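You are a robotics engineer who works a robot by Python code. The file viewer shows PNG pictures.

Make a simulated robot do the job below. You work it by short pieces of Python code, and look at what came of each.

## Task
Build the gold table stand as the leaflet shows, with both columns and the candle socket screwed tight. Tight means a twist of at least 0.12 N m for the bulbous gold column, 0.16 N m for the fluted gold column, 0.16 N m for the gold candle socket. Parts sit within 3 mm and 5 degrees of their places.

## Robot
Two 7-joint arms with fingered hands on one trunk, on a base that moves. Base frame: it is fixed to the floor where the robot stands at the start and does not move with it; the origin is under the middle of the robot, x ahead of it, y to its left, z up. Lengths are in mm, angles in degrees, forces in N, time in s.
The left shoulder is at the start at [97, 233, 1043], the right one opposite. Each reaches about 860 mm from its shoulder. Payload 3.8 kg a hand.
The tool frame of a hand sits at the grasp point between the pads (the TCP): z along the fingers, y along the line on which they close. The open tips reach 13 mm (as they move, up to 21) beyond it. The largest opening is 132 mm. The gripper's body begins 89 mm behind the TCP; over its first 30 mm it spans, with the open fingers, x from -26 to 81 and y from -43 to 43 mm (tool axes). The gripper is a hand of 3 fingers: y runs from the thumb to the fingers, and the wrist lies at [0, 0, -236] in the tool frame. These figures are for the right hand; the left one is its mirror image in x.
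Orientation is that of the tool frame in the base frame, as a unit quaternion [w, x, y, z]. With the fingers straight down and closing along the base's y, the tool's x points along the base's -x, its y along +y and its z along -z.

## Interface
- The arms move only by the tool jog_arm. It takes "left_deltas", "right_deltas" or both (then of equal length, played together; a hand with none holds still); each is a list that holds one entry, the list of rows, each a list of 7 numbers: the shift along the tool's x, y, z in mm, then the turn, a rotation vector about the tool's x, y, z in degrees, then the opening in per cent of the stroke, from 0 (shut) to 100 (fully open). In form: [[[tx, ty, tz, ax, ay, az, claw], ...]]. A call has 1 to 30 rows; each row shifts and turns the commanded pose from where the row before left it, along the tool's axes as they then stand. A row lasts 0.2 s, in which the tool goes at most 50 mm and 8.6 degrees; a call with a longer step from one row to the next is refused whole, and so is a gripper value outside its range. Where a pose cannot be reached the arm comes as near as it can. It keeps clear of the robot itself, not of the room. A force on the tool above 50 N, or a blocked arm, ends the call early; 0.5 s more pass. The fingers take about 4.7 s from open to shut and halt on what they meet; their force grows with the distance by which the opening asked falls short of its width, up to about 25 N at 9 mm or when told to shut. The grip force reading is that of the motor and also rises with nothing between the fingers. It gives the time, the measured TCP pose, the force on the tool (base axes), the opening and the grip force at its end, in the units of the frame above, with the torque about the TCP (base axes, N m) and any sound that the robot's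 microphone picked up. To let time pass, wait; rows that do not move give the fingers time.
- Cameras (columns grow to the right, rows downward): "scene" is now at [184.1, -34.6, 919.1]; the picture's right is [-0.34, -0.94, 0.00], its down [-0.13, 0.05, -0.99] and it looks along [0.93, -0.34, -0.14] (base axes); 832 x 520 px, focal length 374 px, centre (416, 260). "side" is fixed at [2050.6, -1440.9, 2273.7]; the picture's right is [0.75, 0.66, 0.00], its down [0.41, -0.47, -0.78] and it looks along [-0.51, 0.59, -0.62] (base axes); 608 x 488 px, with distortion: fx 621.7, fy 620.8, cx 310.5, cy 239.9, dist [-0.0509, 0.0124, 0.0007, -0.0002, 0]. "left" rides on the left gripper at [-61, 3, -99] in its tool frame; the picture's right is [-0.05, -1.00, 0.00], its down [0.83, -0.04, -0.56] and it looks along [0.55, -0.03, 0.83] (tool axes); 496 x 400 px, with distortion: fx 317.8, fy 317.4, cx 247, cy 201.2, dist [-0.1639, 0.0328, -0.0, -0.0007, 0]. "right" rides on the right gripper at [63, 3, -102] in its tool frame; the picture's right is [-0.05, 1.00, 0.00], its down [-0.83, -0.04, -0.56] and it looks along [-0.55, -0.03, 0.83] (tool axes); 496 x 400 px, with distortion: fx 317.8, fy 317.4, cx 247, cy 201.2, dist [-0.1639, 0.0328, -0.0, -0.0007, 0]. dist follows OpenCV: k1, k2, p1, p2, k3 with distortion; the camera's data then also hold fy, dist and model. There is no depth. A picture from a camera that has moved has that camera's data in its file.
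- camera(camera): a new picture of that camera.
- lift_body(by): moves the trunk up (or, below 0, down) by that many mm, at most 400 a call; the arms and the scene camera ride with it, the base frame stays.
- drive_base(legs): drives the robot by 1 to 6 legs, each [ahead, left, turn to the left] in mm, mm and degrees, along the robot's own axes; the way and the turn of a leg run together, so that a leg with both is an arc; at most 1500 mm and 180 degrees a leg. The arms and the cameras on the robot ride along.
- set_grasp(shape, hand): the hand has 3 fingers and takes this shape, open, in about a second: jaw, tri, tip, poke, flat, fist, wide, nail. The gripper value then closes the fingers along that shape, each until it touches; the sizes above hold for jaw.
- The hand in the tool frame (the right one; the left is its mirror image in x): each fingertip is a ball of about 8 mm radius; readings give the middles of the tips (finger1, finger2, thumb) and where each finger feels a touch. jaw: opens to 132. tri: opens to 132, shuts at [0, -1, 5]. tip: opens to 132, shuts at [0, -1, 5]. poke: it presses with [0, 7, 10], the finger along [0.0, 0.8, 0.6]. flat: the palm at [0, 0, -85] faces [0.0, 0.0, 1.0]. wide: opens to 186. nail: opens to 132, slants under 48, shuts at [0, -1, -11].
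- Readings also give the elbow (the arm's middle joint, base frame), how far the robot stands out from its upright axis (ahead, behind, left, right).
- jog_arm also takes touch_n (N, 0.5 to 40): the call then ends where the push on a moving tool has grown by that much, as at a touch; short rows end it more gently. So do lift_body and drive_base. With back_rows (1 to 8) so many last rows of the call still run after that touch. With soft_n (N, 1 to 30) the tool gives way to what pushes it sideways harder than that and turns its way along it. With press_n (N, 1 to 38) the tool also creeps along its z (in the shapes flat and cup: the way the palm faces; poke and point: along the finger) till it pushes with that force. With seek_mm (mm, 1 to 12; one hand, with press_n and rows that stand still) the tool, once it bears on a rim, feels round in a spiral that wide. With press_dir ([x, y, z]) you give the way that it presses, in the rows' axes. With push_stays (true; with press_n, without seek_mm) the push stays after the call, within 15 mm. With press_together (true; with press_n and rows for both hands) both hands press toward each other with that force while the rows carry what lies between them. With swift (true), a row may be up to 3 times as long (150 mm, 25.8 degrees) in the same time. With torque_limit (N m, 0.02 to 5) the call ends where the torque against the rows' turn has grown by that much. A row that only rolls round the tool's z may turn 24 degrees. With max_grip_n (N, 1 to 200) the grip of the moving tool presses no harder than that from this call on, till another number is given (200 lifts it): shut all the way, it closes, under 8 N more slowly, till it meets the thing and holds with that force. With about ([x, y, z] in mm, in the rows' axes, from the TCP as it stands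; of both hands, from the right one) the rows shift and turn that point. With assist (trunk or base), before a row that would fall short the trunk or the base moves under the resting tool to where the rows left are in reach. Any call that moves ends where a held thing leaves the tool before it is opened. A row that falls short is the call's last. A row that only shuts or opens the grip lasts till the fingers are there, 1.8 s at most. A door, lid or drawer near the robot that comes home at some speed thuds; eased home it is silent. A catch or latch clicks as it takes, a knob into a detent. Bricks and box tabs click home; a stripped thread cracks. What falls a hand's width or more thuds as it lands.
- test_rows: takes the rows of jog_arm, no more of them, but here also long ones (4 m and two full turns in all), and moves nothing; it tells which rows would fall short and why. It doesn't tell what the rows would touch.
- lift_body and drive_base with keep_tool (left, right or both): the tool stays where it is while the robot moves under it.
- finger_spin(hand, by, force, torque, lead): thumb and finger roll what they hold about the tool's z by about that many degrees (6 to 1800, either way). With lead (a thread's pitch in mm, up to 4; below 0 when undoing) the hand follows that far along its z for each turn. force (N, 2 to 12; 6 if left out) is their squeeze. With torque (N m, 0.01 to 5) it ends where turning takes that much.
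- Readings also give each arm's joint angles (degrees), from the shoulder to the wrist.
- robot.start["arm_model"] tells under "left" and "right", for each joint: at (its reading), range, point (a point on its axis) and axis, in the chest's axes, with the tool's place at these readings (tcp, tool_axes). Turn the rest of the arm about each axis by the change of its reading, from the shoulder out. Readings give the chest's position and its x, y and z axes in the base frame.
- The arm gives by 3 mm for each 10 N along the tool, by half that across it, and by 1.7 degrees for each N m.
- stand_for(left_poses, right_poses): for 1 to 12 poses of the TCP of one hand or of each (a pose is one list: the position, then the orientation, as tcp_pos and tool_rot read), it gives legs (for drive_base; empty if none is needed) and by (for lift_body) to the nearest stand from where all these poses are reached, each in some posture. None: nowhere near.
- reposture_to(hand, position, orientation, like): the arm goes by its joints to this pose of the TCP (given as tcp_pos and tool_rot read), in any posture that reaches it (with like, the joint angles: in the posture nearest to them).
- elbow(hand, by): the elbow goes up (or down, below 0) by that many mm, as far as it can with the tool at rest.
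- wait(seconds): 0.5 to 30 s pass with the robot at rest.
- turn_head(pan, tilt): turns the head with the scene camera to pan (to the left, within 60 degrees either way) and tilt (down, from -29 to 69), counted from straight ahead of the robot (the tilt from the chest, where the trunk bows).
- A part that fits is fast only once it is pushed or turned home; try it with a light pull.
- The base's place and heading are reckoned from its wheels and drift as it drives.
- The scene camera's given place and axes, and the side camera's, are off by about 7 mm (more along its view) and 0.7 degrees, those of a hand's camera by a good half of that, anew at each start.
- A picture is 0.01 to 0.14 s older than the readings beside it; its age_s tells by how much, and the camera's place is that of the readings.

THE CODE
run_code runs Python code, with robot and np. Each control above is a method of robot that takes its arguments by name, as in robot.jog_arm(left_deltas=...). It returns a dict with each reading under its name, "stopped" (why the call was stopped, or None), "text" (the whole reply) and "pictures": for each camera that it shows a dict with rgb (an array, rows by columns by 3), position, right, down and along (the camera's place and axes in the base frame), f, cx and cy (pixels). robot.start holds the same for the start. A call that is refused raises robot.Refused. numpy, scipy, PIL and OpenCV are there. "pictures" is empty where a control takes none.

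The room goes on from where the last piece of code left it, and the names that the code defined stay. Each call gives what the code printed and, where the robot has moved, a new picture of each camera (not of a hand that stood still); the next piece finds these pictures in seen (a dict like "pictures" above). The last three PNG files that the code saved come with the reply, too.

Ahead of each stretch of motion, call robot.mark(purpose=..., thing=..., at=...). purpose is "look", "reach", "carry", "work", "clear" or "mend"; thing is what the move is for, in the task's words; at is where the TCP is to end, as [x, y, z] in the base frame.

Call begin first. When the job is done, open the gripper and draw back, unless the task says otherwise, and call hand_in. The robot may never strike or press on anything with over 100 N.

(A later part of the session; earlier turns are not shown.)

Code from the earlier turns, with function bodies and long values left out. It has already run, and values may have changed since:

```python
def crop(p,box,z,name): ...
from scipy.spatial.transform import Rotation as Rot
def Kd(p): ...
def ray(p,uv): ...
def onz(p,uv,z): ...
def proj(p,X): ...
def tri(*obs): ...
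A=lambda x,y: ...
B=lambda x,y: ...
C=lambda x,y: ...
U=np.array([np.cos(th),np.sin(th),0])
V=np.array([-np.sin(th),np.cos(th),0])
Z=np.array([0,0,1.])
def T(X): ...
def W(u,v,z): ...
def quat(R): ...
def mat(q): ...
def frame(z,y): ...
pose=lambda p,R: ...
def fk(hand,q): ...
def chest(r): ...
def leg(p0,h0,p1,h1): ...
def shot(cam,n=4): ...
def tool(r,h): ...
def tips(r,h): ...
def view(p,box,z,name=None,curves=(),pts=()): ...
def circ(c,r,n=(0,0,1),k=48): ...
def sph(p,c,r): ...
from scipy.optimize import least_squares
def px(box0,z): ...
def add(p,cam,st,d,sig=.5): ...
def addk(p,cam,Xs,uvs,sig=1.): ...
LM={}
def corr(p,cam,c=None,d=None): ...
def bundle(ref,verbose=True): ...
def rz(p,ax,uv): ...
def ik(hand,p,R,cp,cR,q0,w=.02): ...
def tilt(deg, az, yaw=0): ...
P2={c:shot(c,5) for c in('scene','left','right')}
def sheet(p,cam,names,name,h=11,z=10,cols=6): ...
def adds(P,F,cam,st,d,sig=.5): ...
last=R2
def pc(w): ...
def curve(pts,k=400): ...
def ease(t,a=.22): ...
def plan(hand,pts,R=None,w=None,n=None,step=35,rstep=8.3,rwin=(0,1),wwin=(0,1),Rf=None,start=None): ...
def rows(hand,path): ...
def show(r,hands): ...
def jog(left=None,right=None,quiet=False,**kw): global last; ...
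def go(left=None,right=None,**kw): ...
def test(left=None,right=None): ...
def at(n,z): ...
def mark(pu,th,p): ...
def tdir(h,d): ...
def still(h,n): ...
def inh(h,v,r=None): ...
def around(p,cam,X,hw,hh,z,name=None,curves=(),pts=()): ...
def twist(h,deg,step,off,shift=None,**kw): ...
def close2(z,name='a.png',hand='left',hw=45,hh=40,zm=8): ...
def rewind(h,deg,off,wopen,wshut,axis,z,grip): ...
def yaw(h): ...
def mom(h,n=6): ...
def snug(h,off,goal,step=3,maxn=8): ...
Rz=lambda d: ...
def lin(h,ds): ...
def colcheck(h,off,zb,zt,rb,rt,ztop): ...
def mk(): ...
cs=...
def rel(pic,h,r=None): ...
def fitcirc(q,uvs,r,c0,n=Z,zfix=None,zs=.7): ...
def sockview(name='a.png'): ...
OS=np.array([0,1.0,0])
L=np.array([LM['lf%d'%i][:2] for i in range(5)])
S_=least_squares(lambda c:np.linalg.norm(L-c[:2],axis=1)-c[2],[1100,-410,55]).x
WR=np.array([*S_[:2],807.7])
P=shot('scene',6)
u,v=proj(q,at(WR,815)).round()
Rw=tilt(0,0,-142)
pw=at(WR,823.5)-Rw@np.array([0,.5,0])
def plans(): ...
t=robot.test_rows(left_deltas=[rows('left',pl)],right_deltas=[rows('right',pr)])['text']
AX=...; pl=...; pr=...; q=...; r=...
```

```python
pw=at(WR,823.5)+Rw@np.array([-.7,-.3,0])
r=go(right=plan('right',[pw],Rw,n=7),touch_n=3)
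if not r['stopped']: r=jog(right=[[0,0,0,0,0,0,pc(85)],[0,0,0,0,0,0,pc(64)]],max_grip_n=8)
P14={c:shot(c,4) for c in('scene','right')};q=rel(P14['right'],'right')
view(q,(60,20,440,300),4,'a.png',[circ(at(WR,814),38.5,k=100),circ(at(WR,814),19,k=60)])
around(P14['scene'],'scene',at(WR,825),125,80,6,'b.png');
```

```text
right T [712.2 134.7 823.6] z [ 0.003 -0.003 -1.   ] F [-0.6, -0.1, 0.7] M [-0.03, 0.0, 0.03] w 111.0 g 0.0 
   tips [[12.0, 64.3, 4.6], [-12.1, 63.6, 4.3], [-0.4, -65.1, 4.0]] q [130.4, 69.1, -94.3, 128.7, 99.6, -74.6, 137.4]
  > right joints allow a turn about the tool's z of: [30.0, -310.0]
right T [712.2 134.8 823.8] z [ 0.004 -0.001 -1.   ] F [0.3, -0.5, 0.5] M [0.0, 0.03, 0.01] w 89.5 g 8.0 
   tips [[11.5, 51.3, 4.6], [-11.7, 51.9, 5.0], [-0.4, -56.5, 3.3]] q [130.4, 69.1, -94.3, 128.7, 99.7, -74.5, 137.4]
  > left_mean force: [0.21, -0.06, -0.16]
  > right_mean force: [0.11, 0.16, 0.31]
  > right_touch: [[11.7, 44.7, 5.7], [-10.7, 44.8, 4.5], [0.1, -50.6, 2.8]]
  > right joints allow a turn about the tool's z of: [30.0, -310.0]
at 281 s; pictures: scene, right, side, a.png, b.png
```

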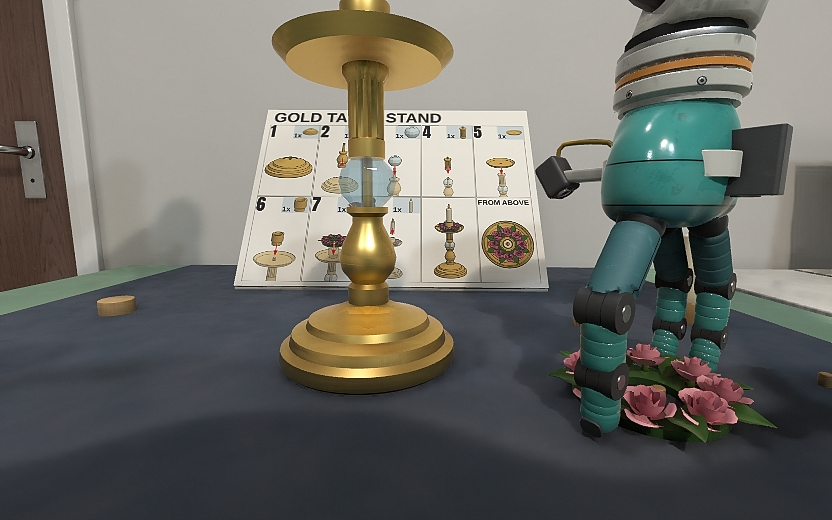

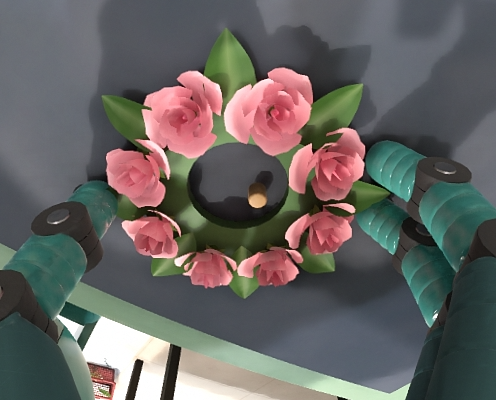

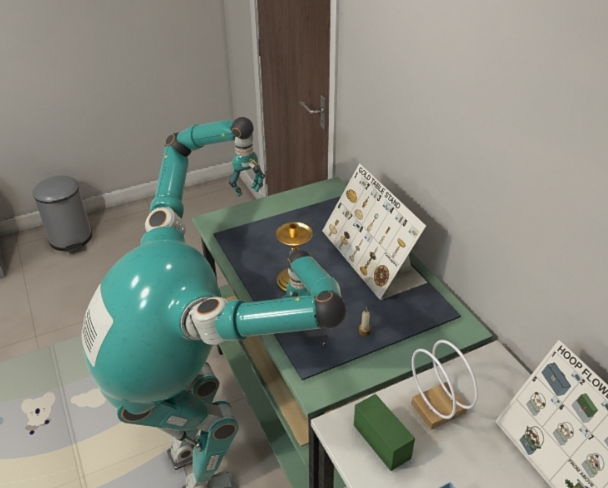

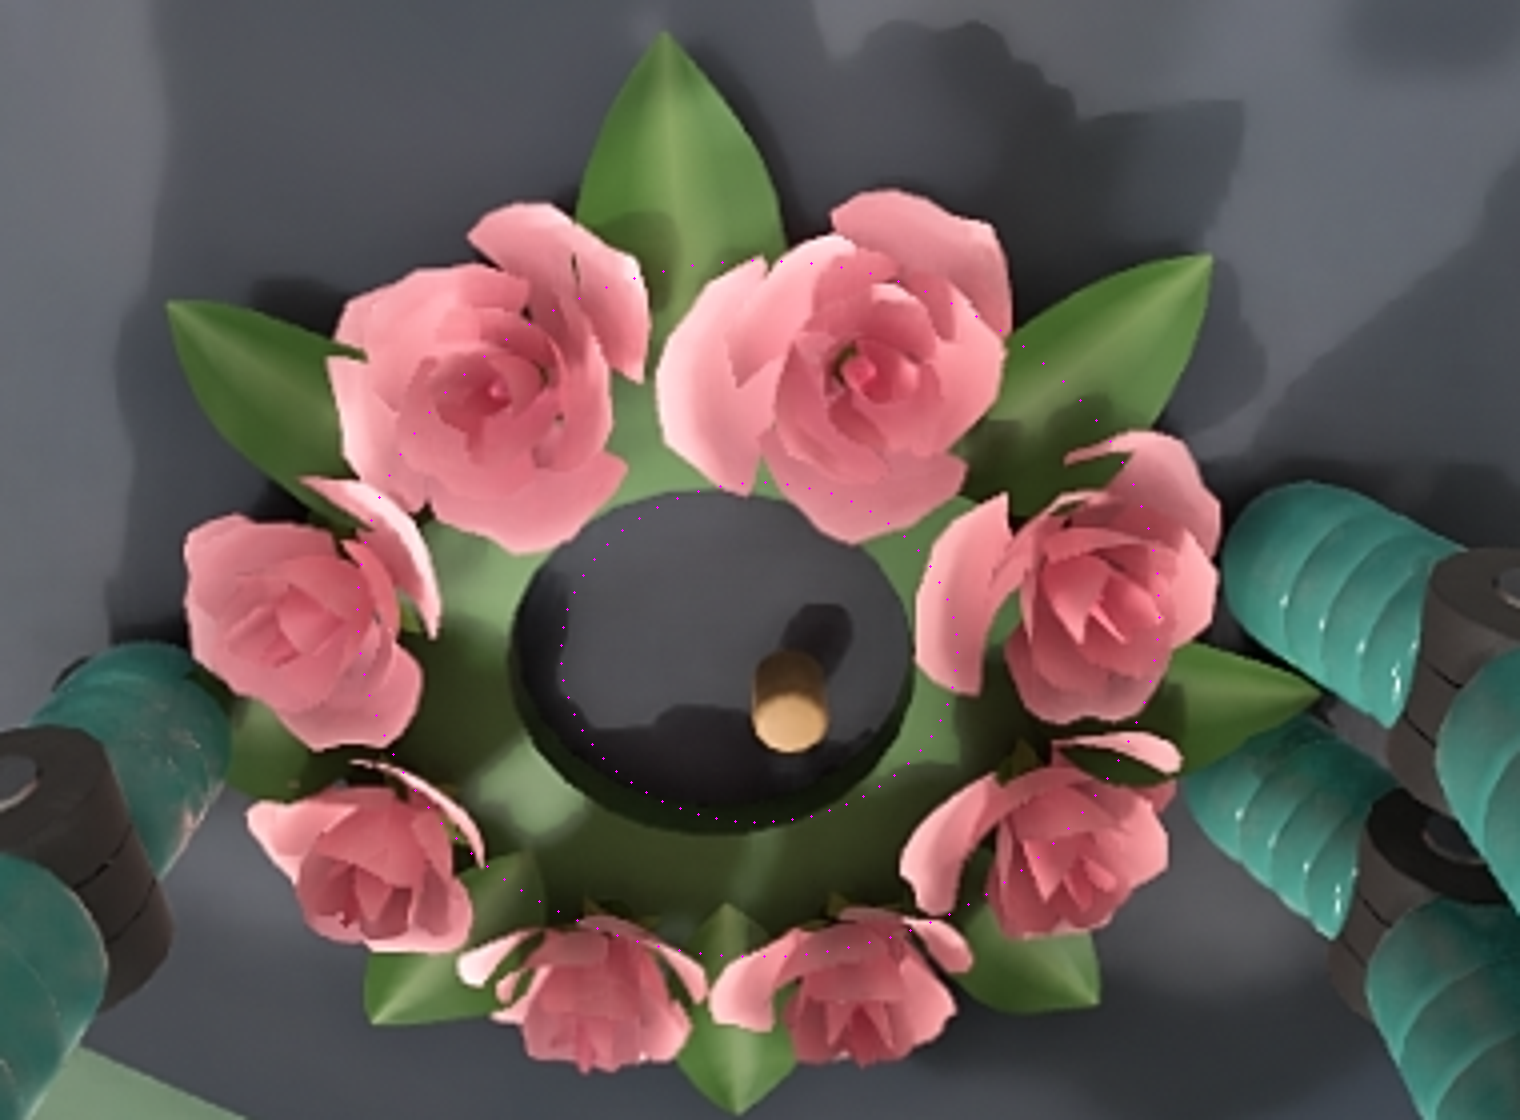

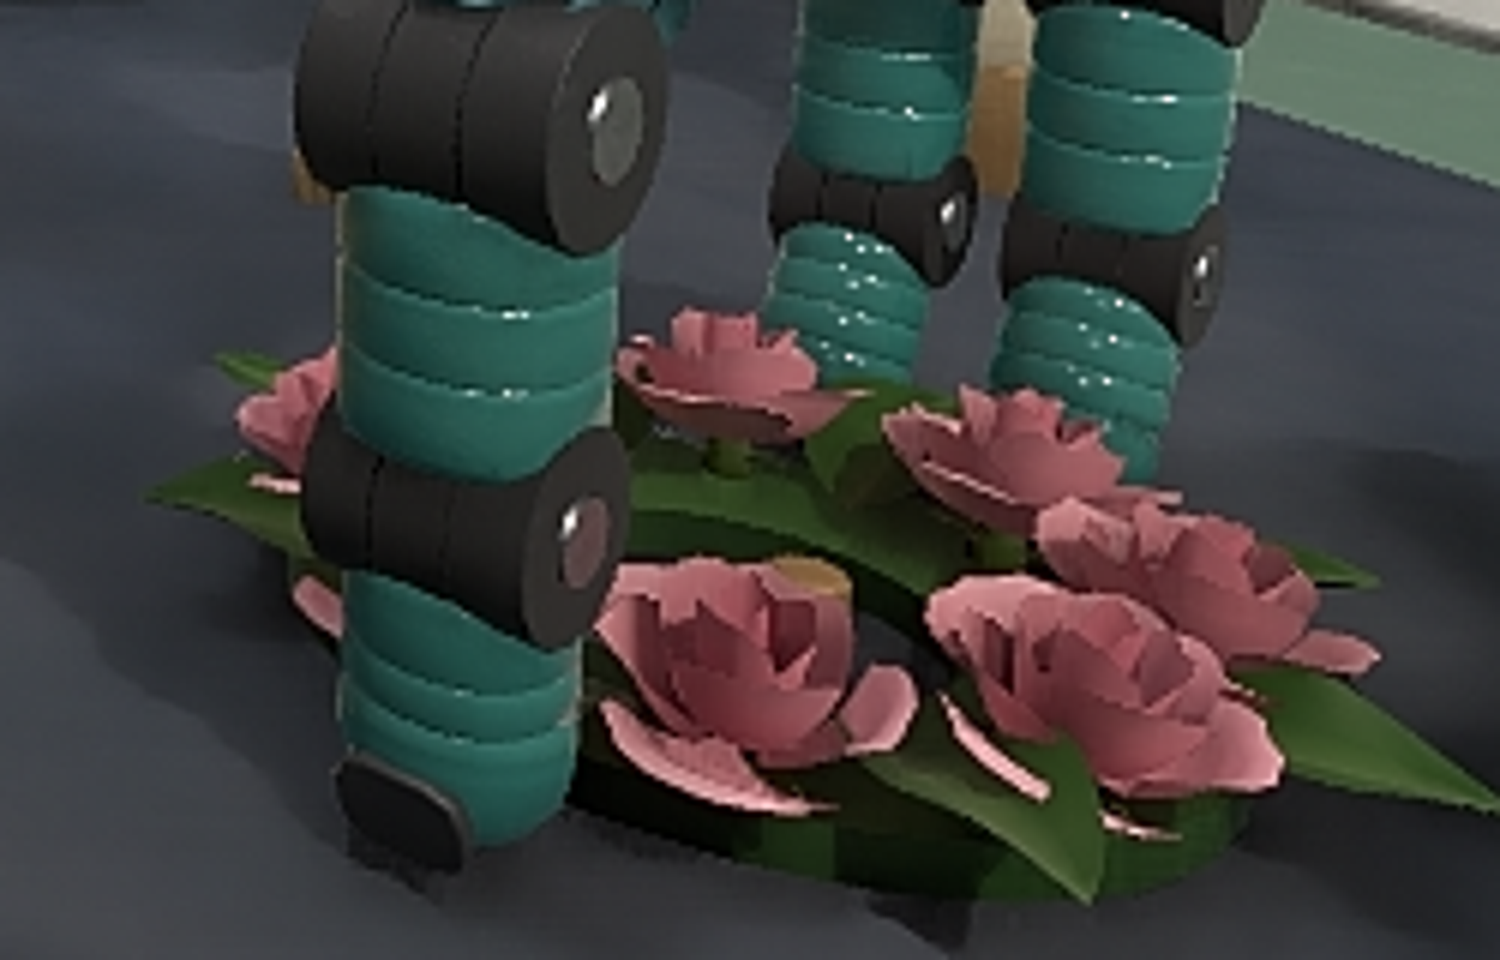

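```python
p0,R0=tool(last,'right');f=px((60,20),4)
c=fitcirc(q,[f(510,660),f(914,655),f(715,835),f(700,490),f(565,778),f(860,775),f(560,548)],19.3,at(WR,814),zfix=814.3);OW=R0.T@(c-p0);print(T(c),OW)
AX=W(538.0,194.2,0);Rwp=Rz(29.4)@R0;pp=at(AX,1053.3+6+8)-Rwp@OW
path=plan('right',[p0+40*Z,p0+300*Z,pp+50*Z,pp],Rwp,n=22,rwin=(.4,.92));print([T(x).tolist() for x,_,_ in path[::2]])
t=robot.test_rows(right_deltas=[rows('right',path)])['text'];print(t)
if t.startswith('every'):
    mark('carry','flower ring',pp)
    r=go(right=path)
    P15=shot('right',4);q=rel(P15,'right');c=inh('right',OW)
    view(q,(60,0,440,300),4,'a.png',[circ(c,19.3,k=60),circ(at(AX,1053.3),16.9),circ(at(AX,1053.3),12.4),circ(at(AX,1021.3),60,k=120)])
```

```text
[709.8 132.7 814.5] [-0.14635906 -3.19411984  9.33077837]
[[712.2, 134.8, 826.6], [712.2, 134.8, 849.2], [712.2, 134.8, 894.3], [712.2, 134.8, 948.9], [712.0, 134.9, 1003.6], [705.1, 137.4, 1057.6], [680.1, 146.4, 1104.5], [633.4, 163.2, 1124.8], [582.2, 181.6, 1121.6], [545.8, 194.8, 1100.6], [539.1, 197.2, 1079.5]]
every row is in reach
right fingertips at the last pose, as now bent (base frame): [[995.0, -240.0, 1071.0], [1012.0, -257.0, 1071.0], [927.0, -325.0, 1072.0]]
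right T [ 537.5  197.4 1075.5] z [ 0.01   0.008 -1.   ] F [-0.3, 0.1, -0.1] M [0.01, -0.01, 0.0] w 89.0 g 8.1 
   tips [[11.5, 51.3, 4.6], [-11.7, 51.9, 5.0], [-0.4, -56.5, 3.3]] q [151.8, 36.8, -79.2, 74.2, 120.7, -103.5, 97.5]
  > right_touch: [[11.4, 45.0, 3.7], [-11.3, 45.6, 4.9], [-0.5, -51.1, 2.5]]
  > right joints allow a turn about the tool's z of: [80.0, -270.0]
at 286 s; pictures: scene, right, side, a.png
```

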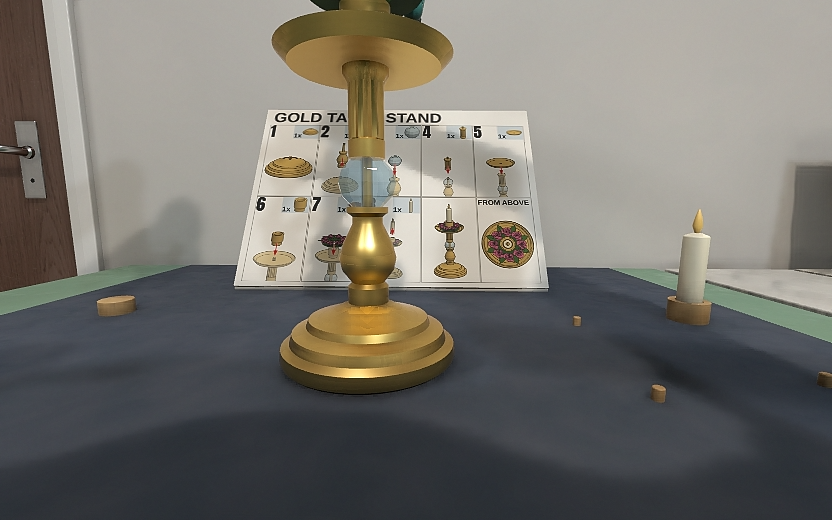

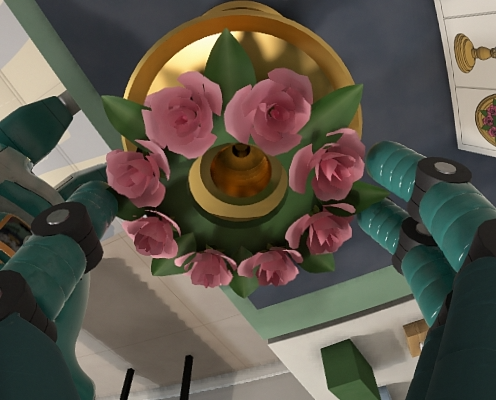

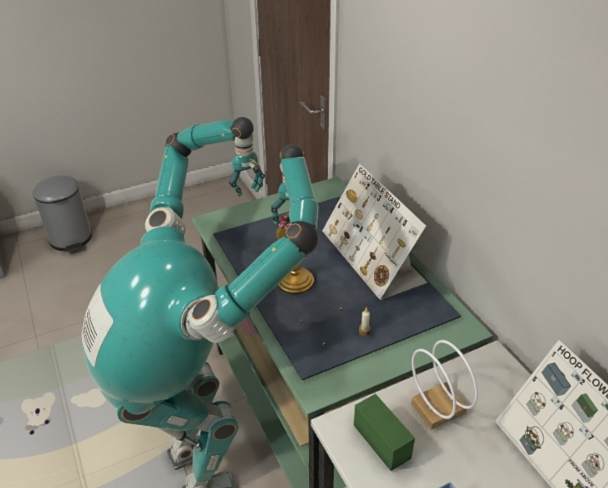

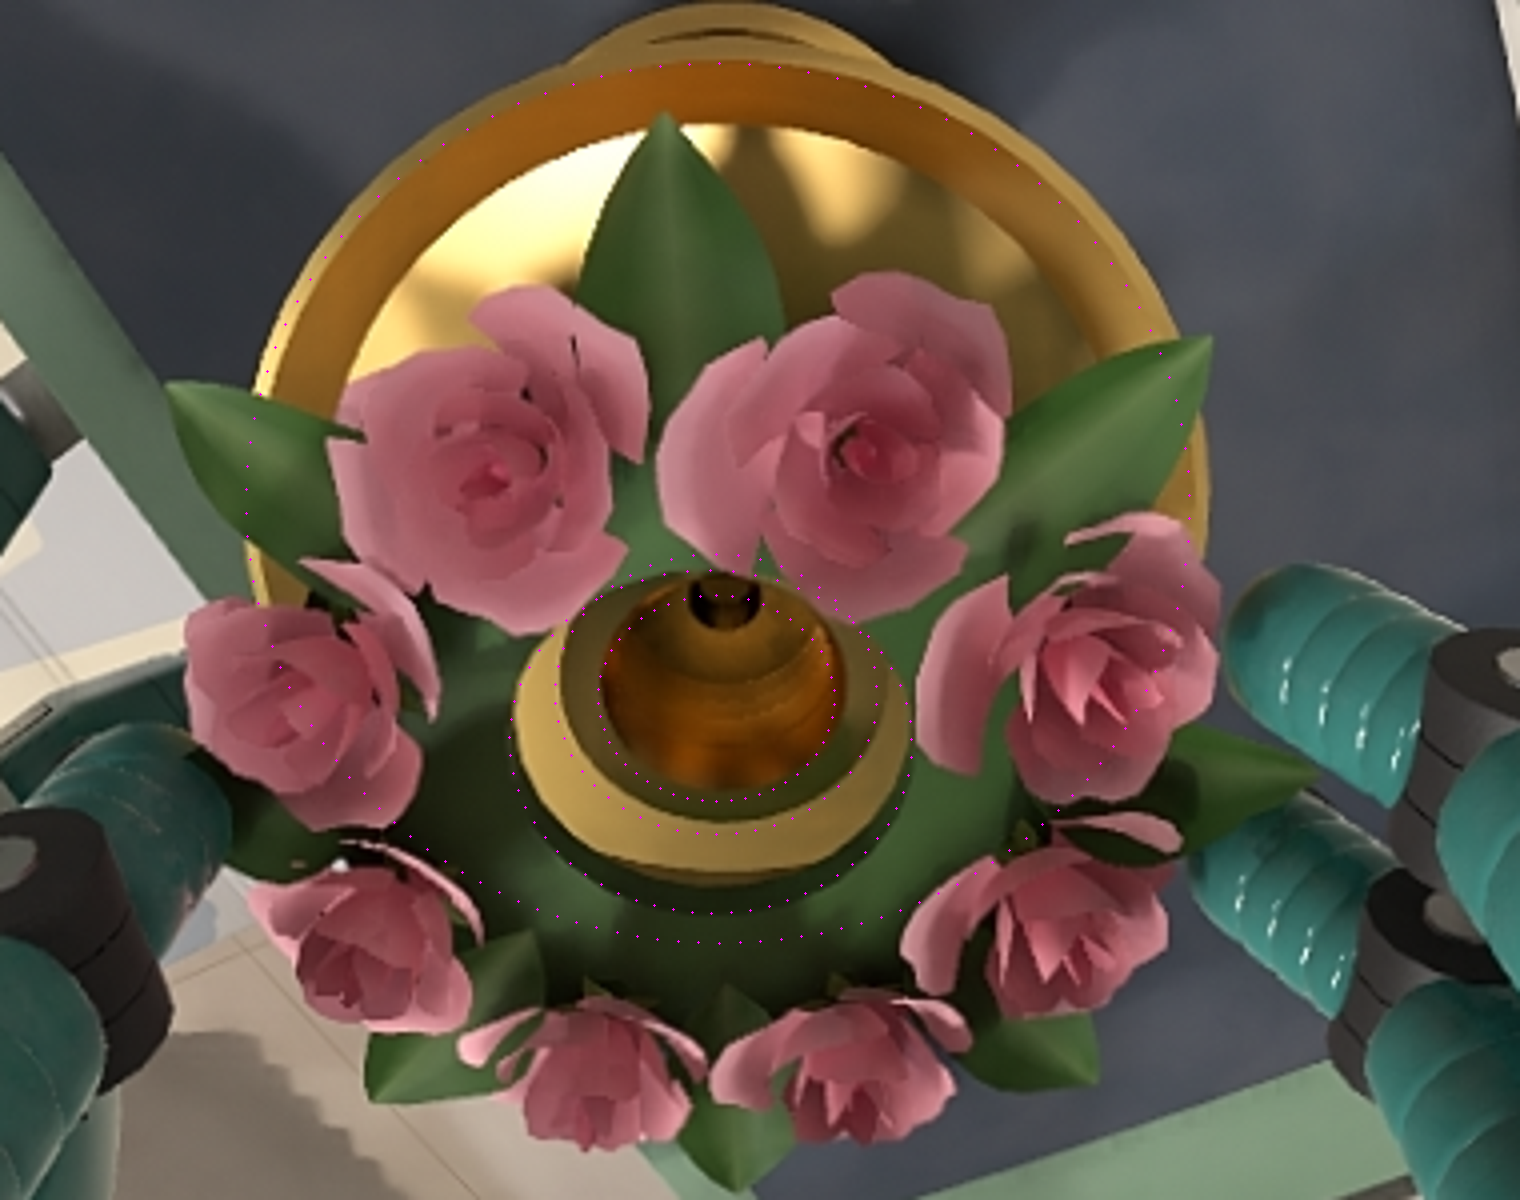

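```python
f=px((60,0),4)
sk=fitcirc(q,[f(560,675),f(888,680),f(725,820),f(610,778),f(845,775)],16.9,at(AX,1053.3),zfix=1053.3)
dc=fitcirc(q,[f(244,540),f(1211,480),f(570,65),f(890,63),f(330,222),f(1120,215),f(256,385)],60,at(AX,1021.3),zfix=1021.3)
print('ring',T(c),'socket',T(sk),'dish',T(dc))
d=at((sk+dc)/2,0)-at(c,0);print(d.round(1))
dz=(c[2]-6)-1016.5;print(dz)
mark('carry','flower ring',pp-dz*Z)
r=jog(right=lin('right',[d-2*Z]+[-5*Z]*6+[-4*Z,-2*Z,-2*Z,-1.5*Z,-1.5*Z,-1*Z]),touch_n=2.5)
P16=shot('right',4);q=rel(P16,'right');c=inh('right',OW);print(T(c))
view(q,(60,0,440,300),4,'a.png',[circ(c,19.3,k=60),circ(at(c,1053.3),16.9),circ(at(c,1021.3),60,k=120)]);
```

```text
ring [ 536.5  194.5 1066.1] socket [ 536.1  196.1 1054. ] dish [ 535.9  196.6 1024.6]
[0.2 1.9 0. ]
43.63507051699639
right T [ 537.6  198.3 1037.9] z [ 0.01   0.008 -1.   ] F [-0.5, -0.3, 0.5] M [-0.01, 0.01, 0.0] w 89.0 g 8.4 
   tips [[11.5, 51.3, 4.6], [-11.7, 51.9, 5.0], [-0.4, -56.5, 3.3]] q [148.2, 37.9, -79.6, 79.9, 118.4, -99.5, 99.8]
  > right_touch: [[11.8, 44.4, 4.8], [-12.2, 45.6, 6.0], [-0.6, -51.2, 1.6]]
  > right joints allow a turn about the tool's z of: [80.0, -270.0]
  > stopped in row 12 (right hand): the force on the tool changed by as much as was asked; the commanded pose now lies on the row's line, as far along as the tool got
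[ 536.6  195.4 1028.5]
at 288 s; pictures: scene, right, side, a.png
```

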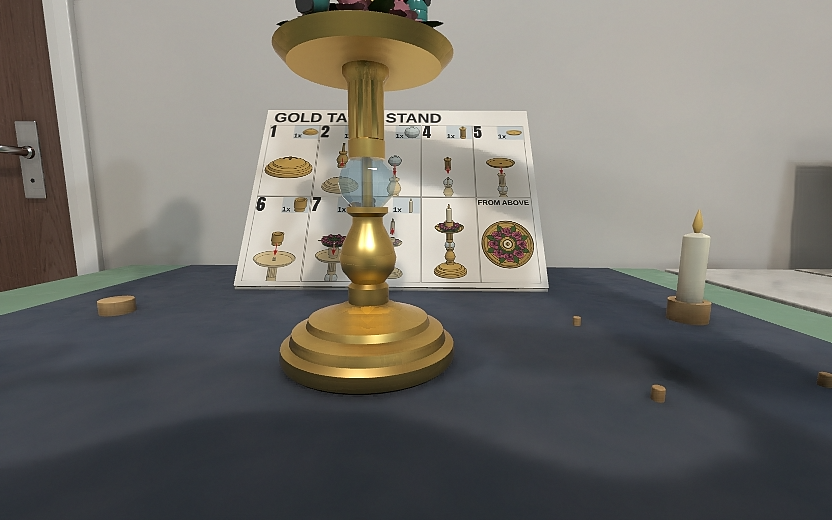

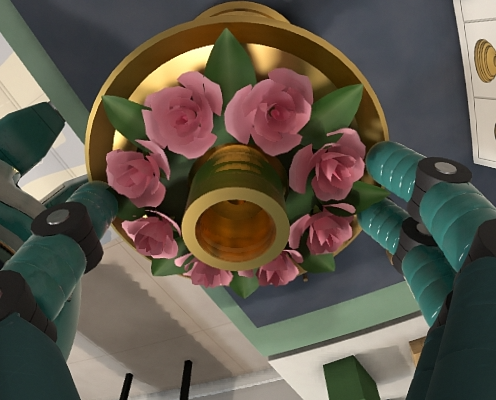

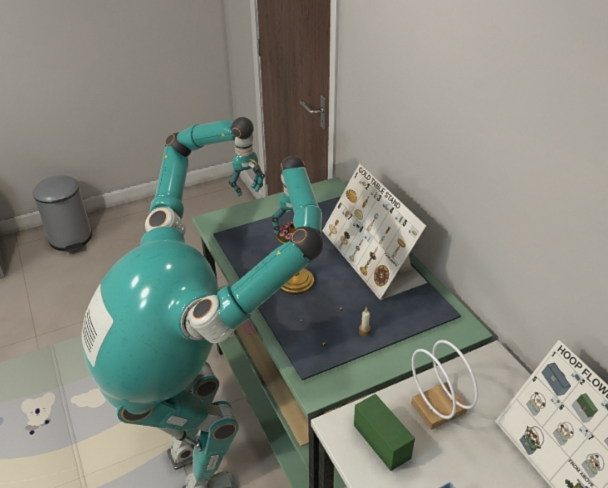

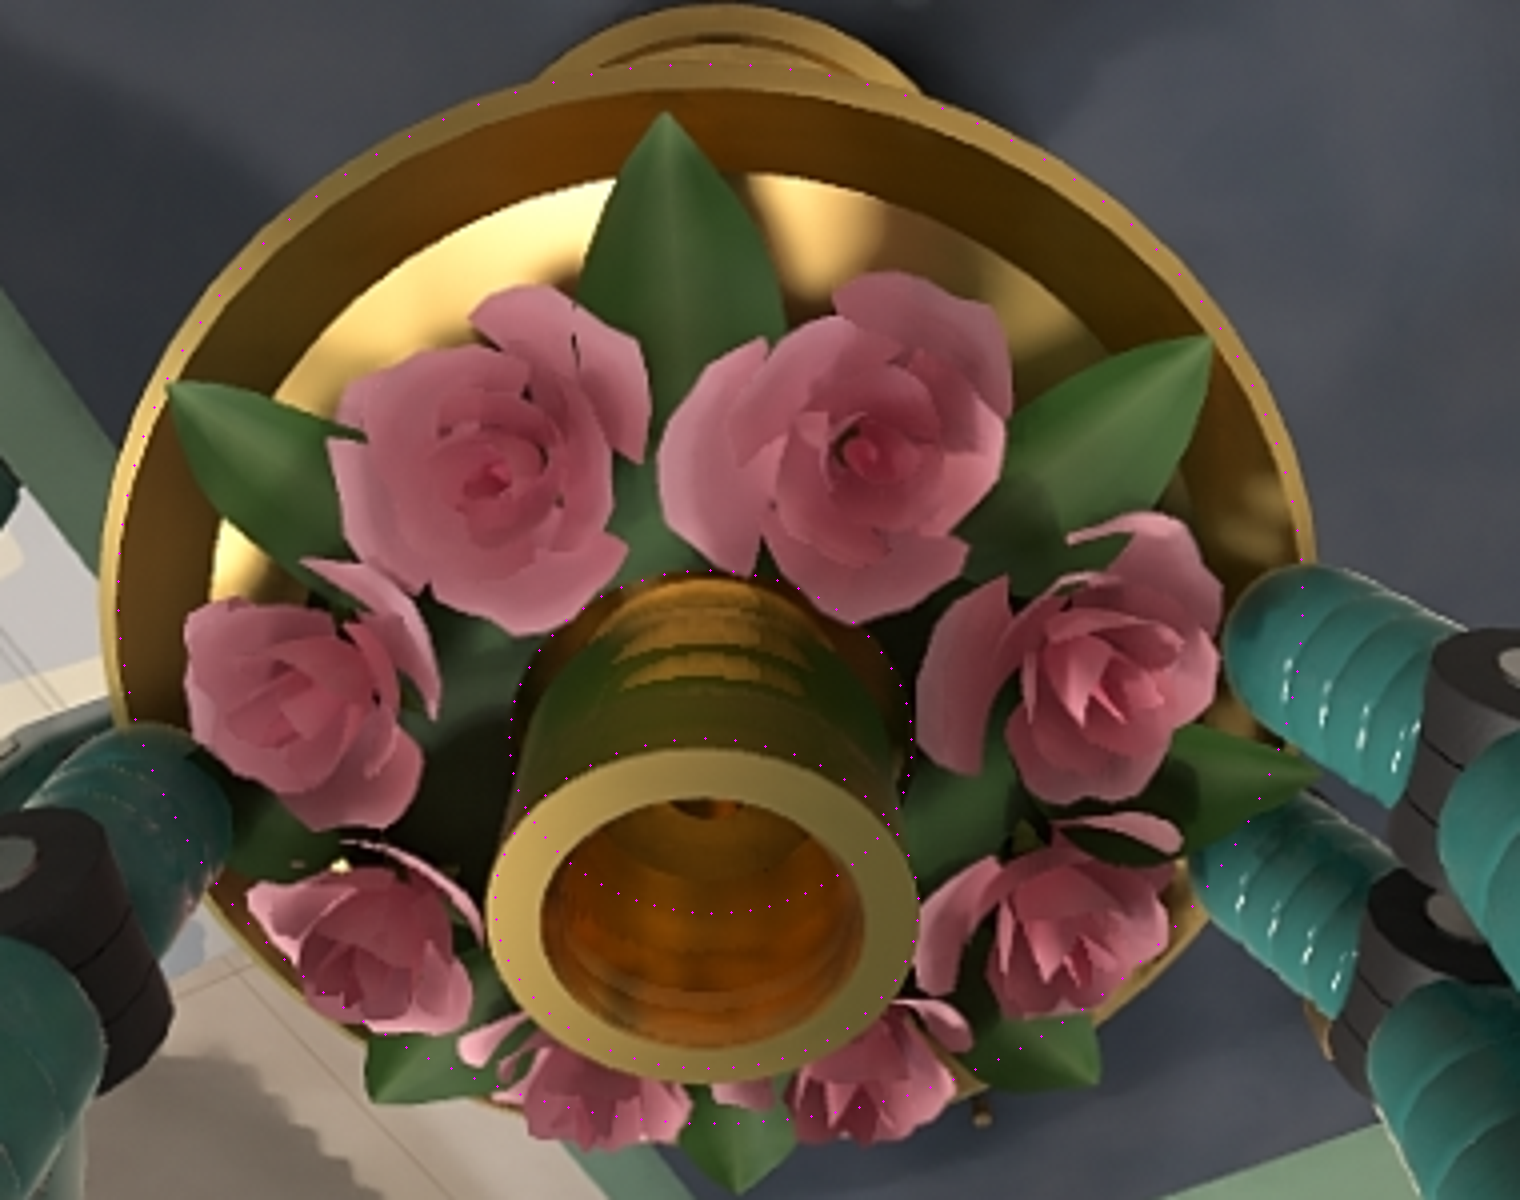

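```python
mark('clear','flower ring',tool(last,'right')[0])
r=jog(right=[[0,0,0,0,0,0,pc(99)]])
P17=shot('right',4);q=rel(P17,'right');c=inh('right',OW)
view(q,(60,0,440,300),4,'a.png',[circ(c-4*Z,19.3,k=60),circ(at(c,1053.3),16.9),circ(at(c,1021.3),60,k=120)]);
```

```text
right T [ 537.5  198.2 1037.9] z [ 0.01   0.008 -1.   ] F [-0.2, 0.6, 0.6] M [-0.03, 0.02, 0.01] w 98.9 g 0.1 
   tips [[12.5, 56.6, 5.0], [-11.5, 56.8, 5.2], [0.3, -60.4, 4.9]] q [148.1, 37.9, -79.6, 79.9, 118.4, -99.5, 99.8]
  > left_mean force: [-0.25, 0.03, 0.03]
  > right_mean force: [0.09, -0.08, 0.12]
  > right joints allow a turn about the tool's z of: [80.0, -270.0]
at 290 s; pictures: scene, right, side, a.png
```

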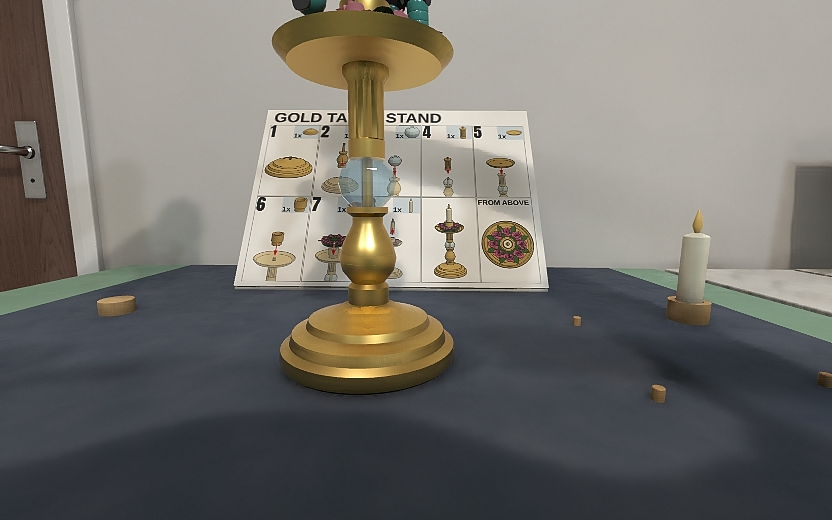

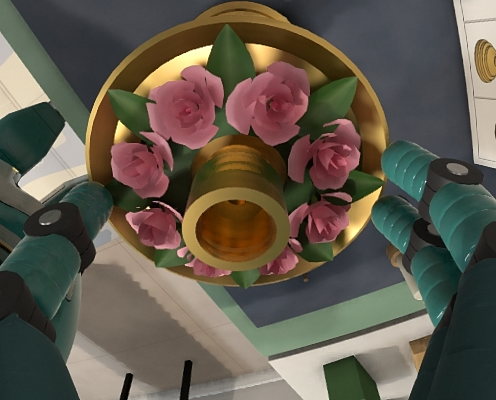

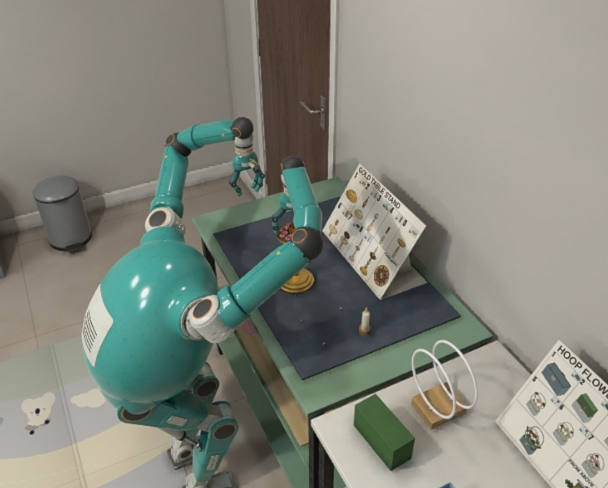

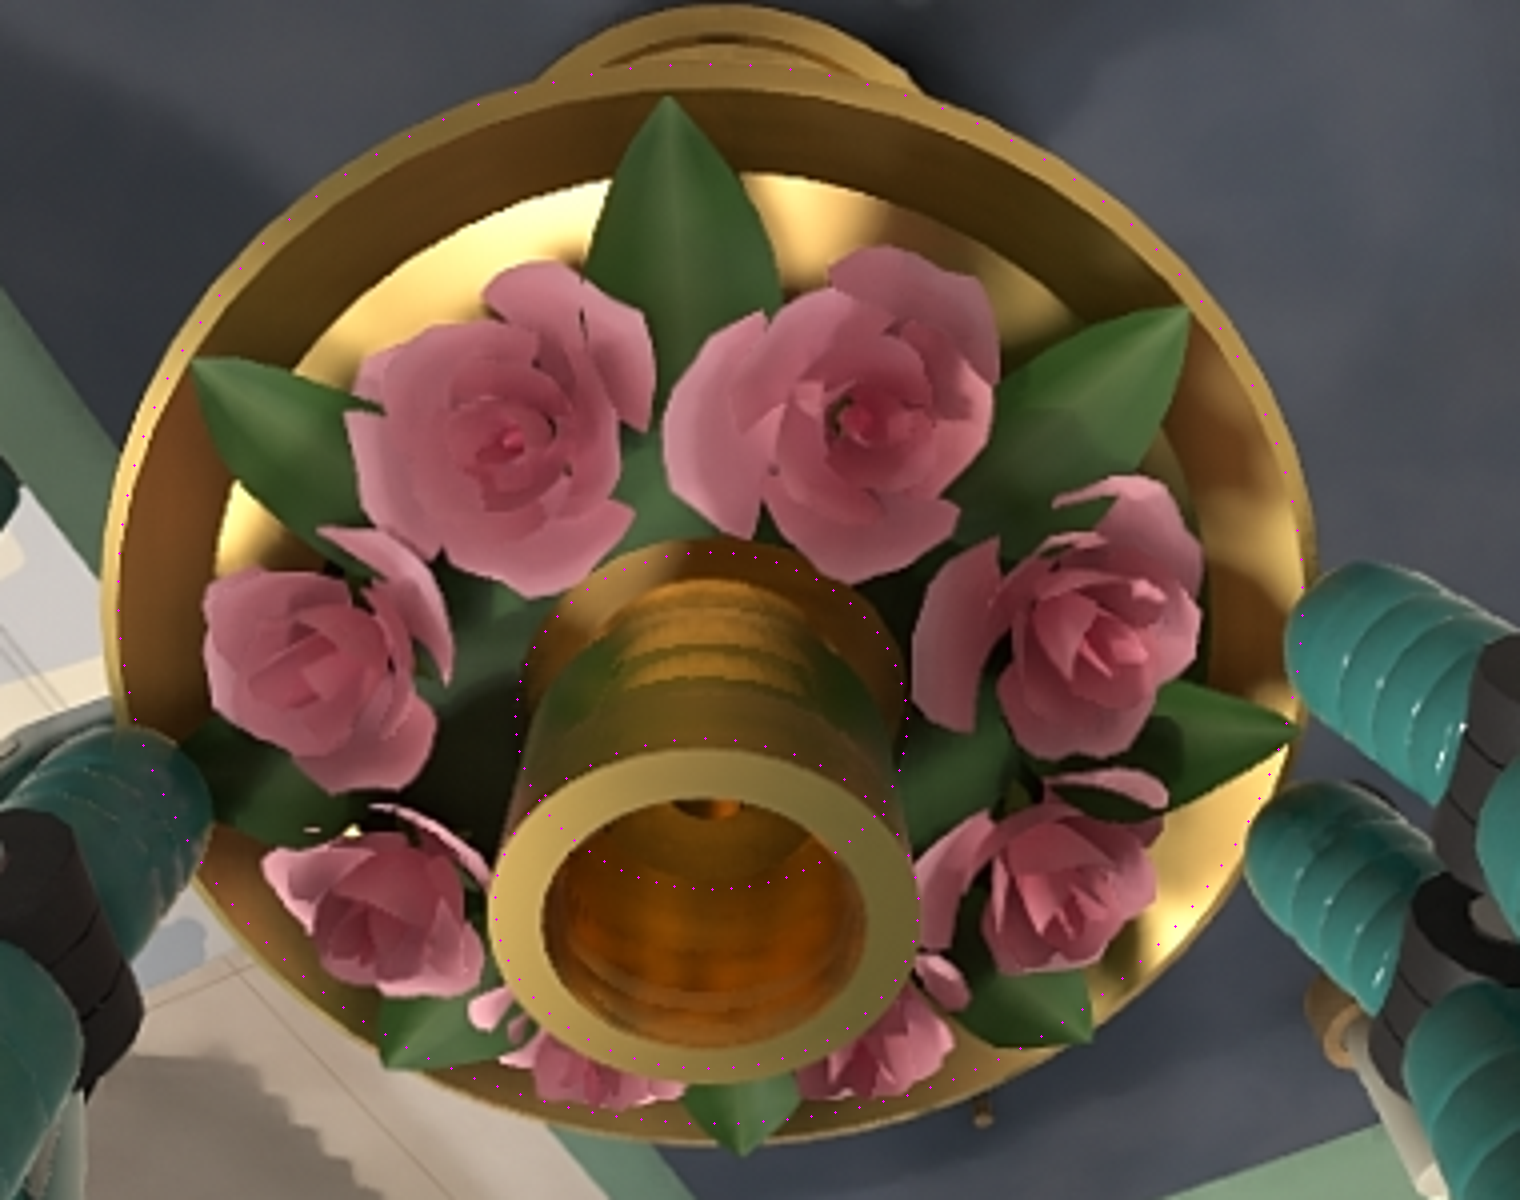

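```python
f=px((60,0),4)
def leafpose(q,uvs,idx):
    def pts(x): 
        a=x[3]+np.radians(45)*np.array(idx)*sg;return x[:3]+Rot.from_rotvec([x[4],x[5],0]).apply(np.c_[56.8*np.cos(a),56.8*np.sin(a),0*a])
    best=None
    for sg in(1,-1):
        X=onz(q,uvs[0],1029)-at(AX,1029)
        S=least_squares(lambda x:(proj(q,pts(x))-np.array(uvs)).ravel(),[*at(AX,1029),np.arctan2(X[1],X[0]),0,0])
        if best is None or S.cost<best.cost: best=S
    return best.x[:3],np.degrees(best.x[4:]).round(2),round(best.cost,2)
w=leafpose(q,[f(668,97),f(1190,307),f(1300,731),f(1093,1043),f(741,1160),f(386,1070),f(190,358)],[0,1,2,3,4,5,7])
dc=fitcirc(q,[f(100,600),f(1318,570),f(535,80),f(918,92),f(250,240),f(1200,280),f(300,1002),f(620,1135),f(900,1121),f(1190,940)],60,at(AX,1021.3))
sk=fitcirc(q,[f(488,920),f(921,925),f(705,748),f(705,1085)],16.9,at(AX,1053.3),zfix=1054)
print('ring',T(w[0]),w[1:],'dish',T(dc),'socket',T(sk))
Rcn=tilt(0,0,-112);OC=np.array([0,2.2,0]);pg=at('flame',872)-Rcn@OC;p0=tool(last,'right')[0]
path=plan('right',[p0+50*Z,p0+60*Z+50*U,pg+190*Z,pg+40*Z],Rcn,w=42,n=20,rwin=(.3,.9),wwin=(.3,.85));print([T(x).tolist() for x,_,_ in path[::2]])
t=robot.test_rows(right_deltas=[rows('right',path)])['text'];print(t)
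if t.startswith('every') and np.linalg.norm((w[0]-dc)[:2])<1.8 and np.linalg.norm((w[0]-sk)[:2])<1.8:
    mark('reach','candle',pg)
    r=go(right=path)
    P18=shot('right',4);q=rel(P18,'right')
    view(q,(170,70,330,270),5.5,'a.png',[circ(at('flame',892.5),10.9),circ(at('flame',829),10.9),circ(at('flame',829),18)],[LM['flame']])
```

```text
ring [ 535.4  196.1 1030.7] (array([-0.24, -0.23]), np.float64(0.93)) dish [ 535.9  195.6 1025.3] socket [ 536.   195.4 1055.6]
[[537.5, 198.2, 1041.3], [540.9, 198.2, 1068.5], [581.3, 201.2, 1094.0], [638.9, 218.7, 1089.7], [695.3, 239.0, 1082.8], [750.8, 259.9, 1072.1], [800.2, 278.5, 1043.6], [832.4, 290.7, 994.8], [844.2, 295.1, 942.8], [845.7, 295.7, 915.4]]
every row is in reach
right fingertips at the last pose, as now bent (base frame): [[1321.0, -262.0, 904.0], [1338.0, -279.0, 904.0], [1247.0, -354.0, 905.0]]
right T [844.5 296.7 908.8] z [ 0.002  0.    -1.   ] F [-0.4, -0.7, 0.8] M [-0.02, -0.03, -0.01] w 42.9 g 0.1 
   tips [[10.6, 29.5, 4.9], [-11.9, 29.1, 4.6], [-0.2, -29.8, 4.4]] q [125.9, 76.2, -83.5, 91.1, 105.0, -92.1, 65.7]
  > right joints allow a turn about the tool's z of: [110.0, -240.0]
at 294 s; pictures: scene, right, side, a.png
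```

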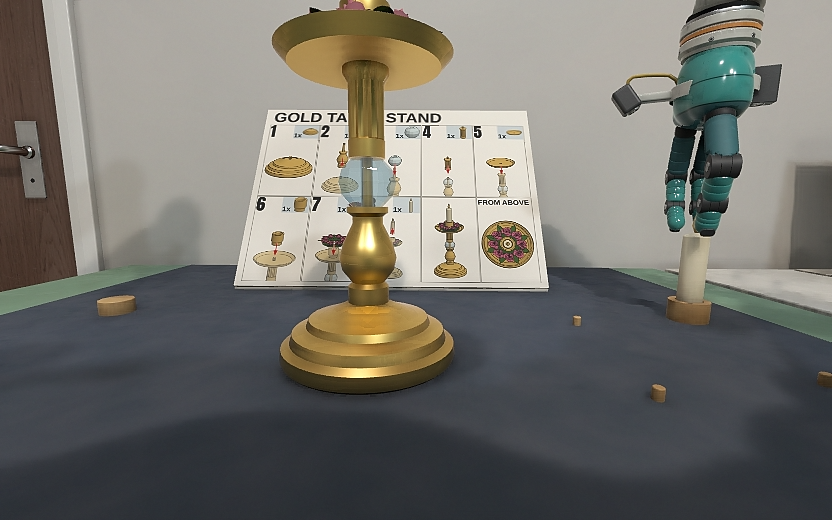

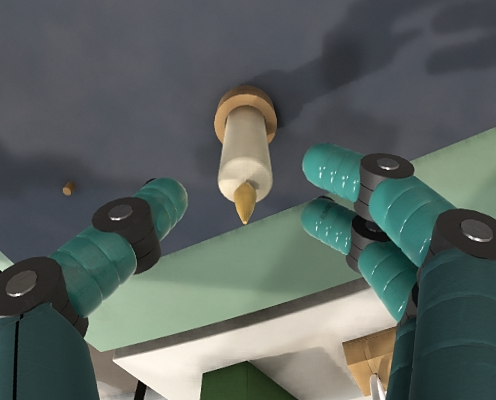

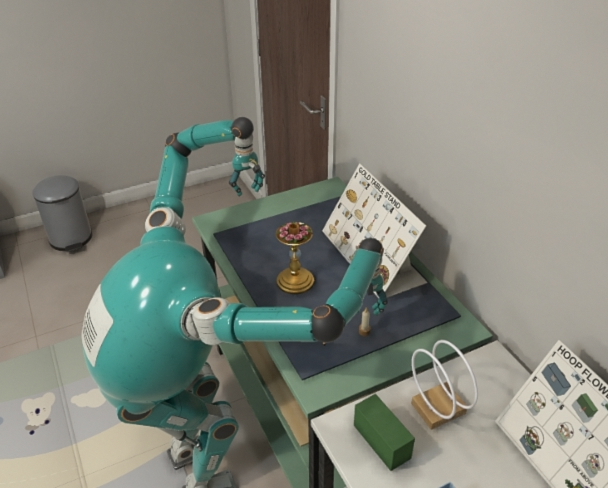

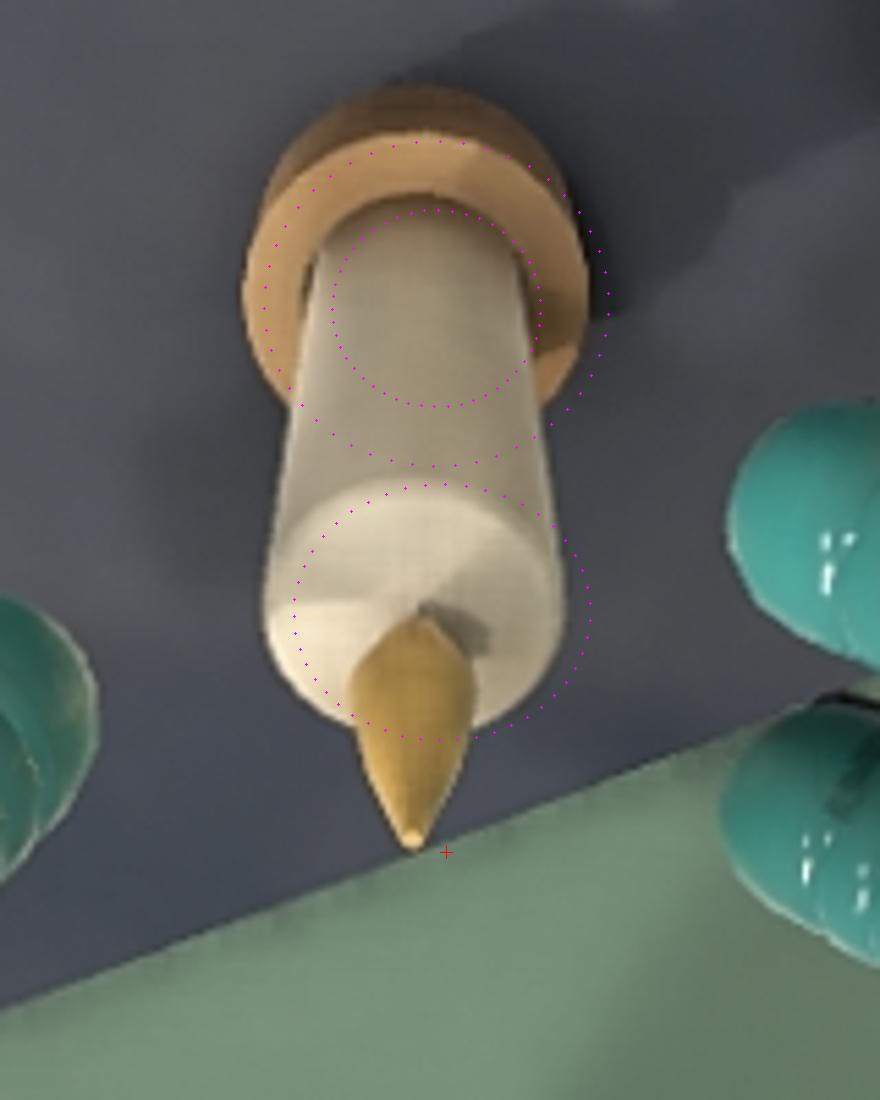

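```python
f=px((170,70),5.5);CN=onz(q,f(413,842),920.4);print(T(CN))
pg=at(CN,871)-Rcn@OC
go(right=plan('right',[pg],Rcn,w=32,n=5,wwin=(.4,1)),quiet=True)
r=jog(right=[[0,0,0,0,0,0,pc(5)]],max_grip_n=10);Rg=r
P19={c:shot(c,3) for c in('scene','right')};q=rel(P19['right'],'right');cs=[circ(at(CN,892.5),10.9),circ(at(CN,829),10.9),circ(at(CN,829),18)]
view(q,(150,70,350,330),4.5,'a.png',cs,[CN]);around(P19['scene'],'scene',at(CN,870),50,80,6,'b.png',cs,[CN]);
```

```text
[844.9 296.3 920.4]
Traceback (most recent call last):
  File "code75", line 4, in <module>
    go(right=plan('right',[pg],Rcn,w=32,n=5,wwin=(.4,1)),quiet=True)
    ~~^^^^^^^^^^^^^^^^^^^^^^^^^^^^^^^^^^^^^^^^^^^^^^^^^^^^^^^^^^^^^^
  File "code14", line 48, in go
    r=jog(**{h:x[i:i+30] for h,x in rs.items()},quiet=i+30<n,**kw)
TypeError: jog() got multiple values for keyword argument 'quiet'
at 294 s; pictures: none, as the robot has not moved
```

```python
go(right=plan('right',[pg],Rcn,w=32,n=5,wwin=(.4,1)))
r=jog(right=[[0,0,0,0,0,0,pc(5)]],max_grip_n=10);Rg=r
P19={c:shot(c,3) for c in('scene','right')};q=rel(P19['right'],'right');cs=[circ(at(CN,892.5),10.9),circ(at(CN,829),10.9),circ(at(CN,829),18)]
view(q,(150,70,350,330),4.5,'a.png',cs,[CN]);around(P19['scene'],'scene',at(CN,870),50,80,6,'b.png',cs,[CN]);
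```

```text
right T [844.4 294.4 871.4] z [-0.008 -0.01  -1.   ] F [-0.7, 0.2, 0.7] M [-0.01, -0.04, 0.02] w 32.2 g 0.0 
   tips [[11.8, 24.0, 4.9], [-11.8, 23.4, 5.0], [0.5, -25.2, 4.4]] q [121.7, 76.2, -83.9, 93.0, 103.4, -87.9, 66.4]
  > right joints allow a turn about the tool's z of: [110.0, -240.0]
right T [844.5 294.5 871.6] z [-0.008 -0.01  -1.   ] F [-0.3, 0.4, 0.3] M [0.01, 0.02, -0.04] w 14.8 g 7.3 
   tips [[12.8, 14.6, 5.0], [-12.1, 16.6, 5.0], [0.5, -13.6, 4.2]] q [121.7, 76.2, -83.9, 93.1, 103.4, -87.9, 66.4]
  > left_mean force: [-0.02, 0.49, 0.07]
  > right_mean force: [-0.1, -0.05, 0.22]
  > right_touch: [[6.2, 10.6, 5.2], [-7.9, 12.5, 5.5], [-1.1, -6.9, 4.2]]
  > right joints allow a turn about the tool's z of: [110.0, -240.0]
at 297 s; pictures: scene, right, side, a.png, b.png
```

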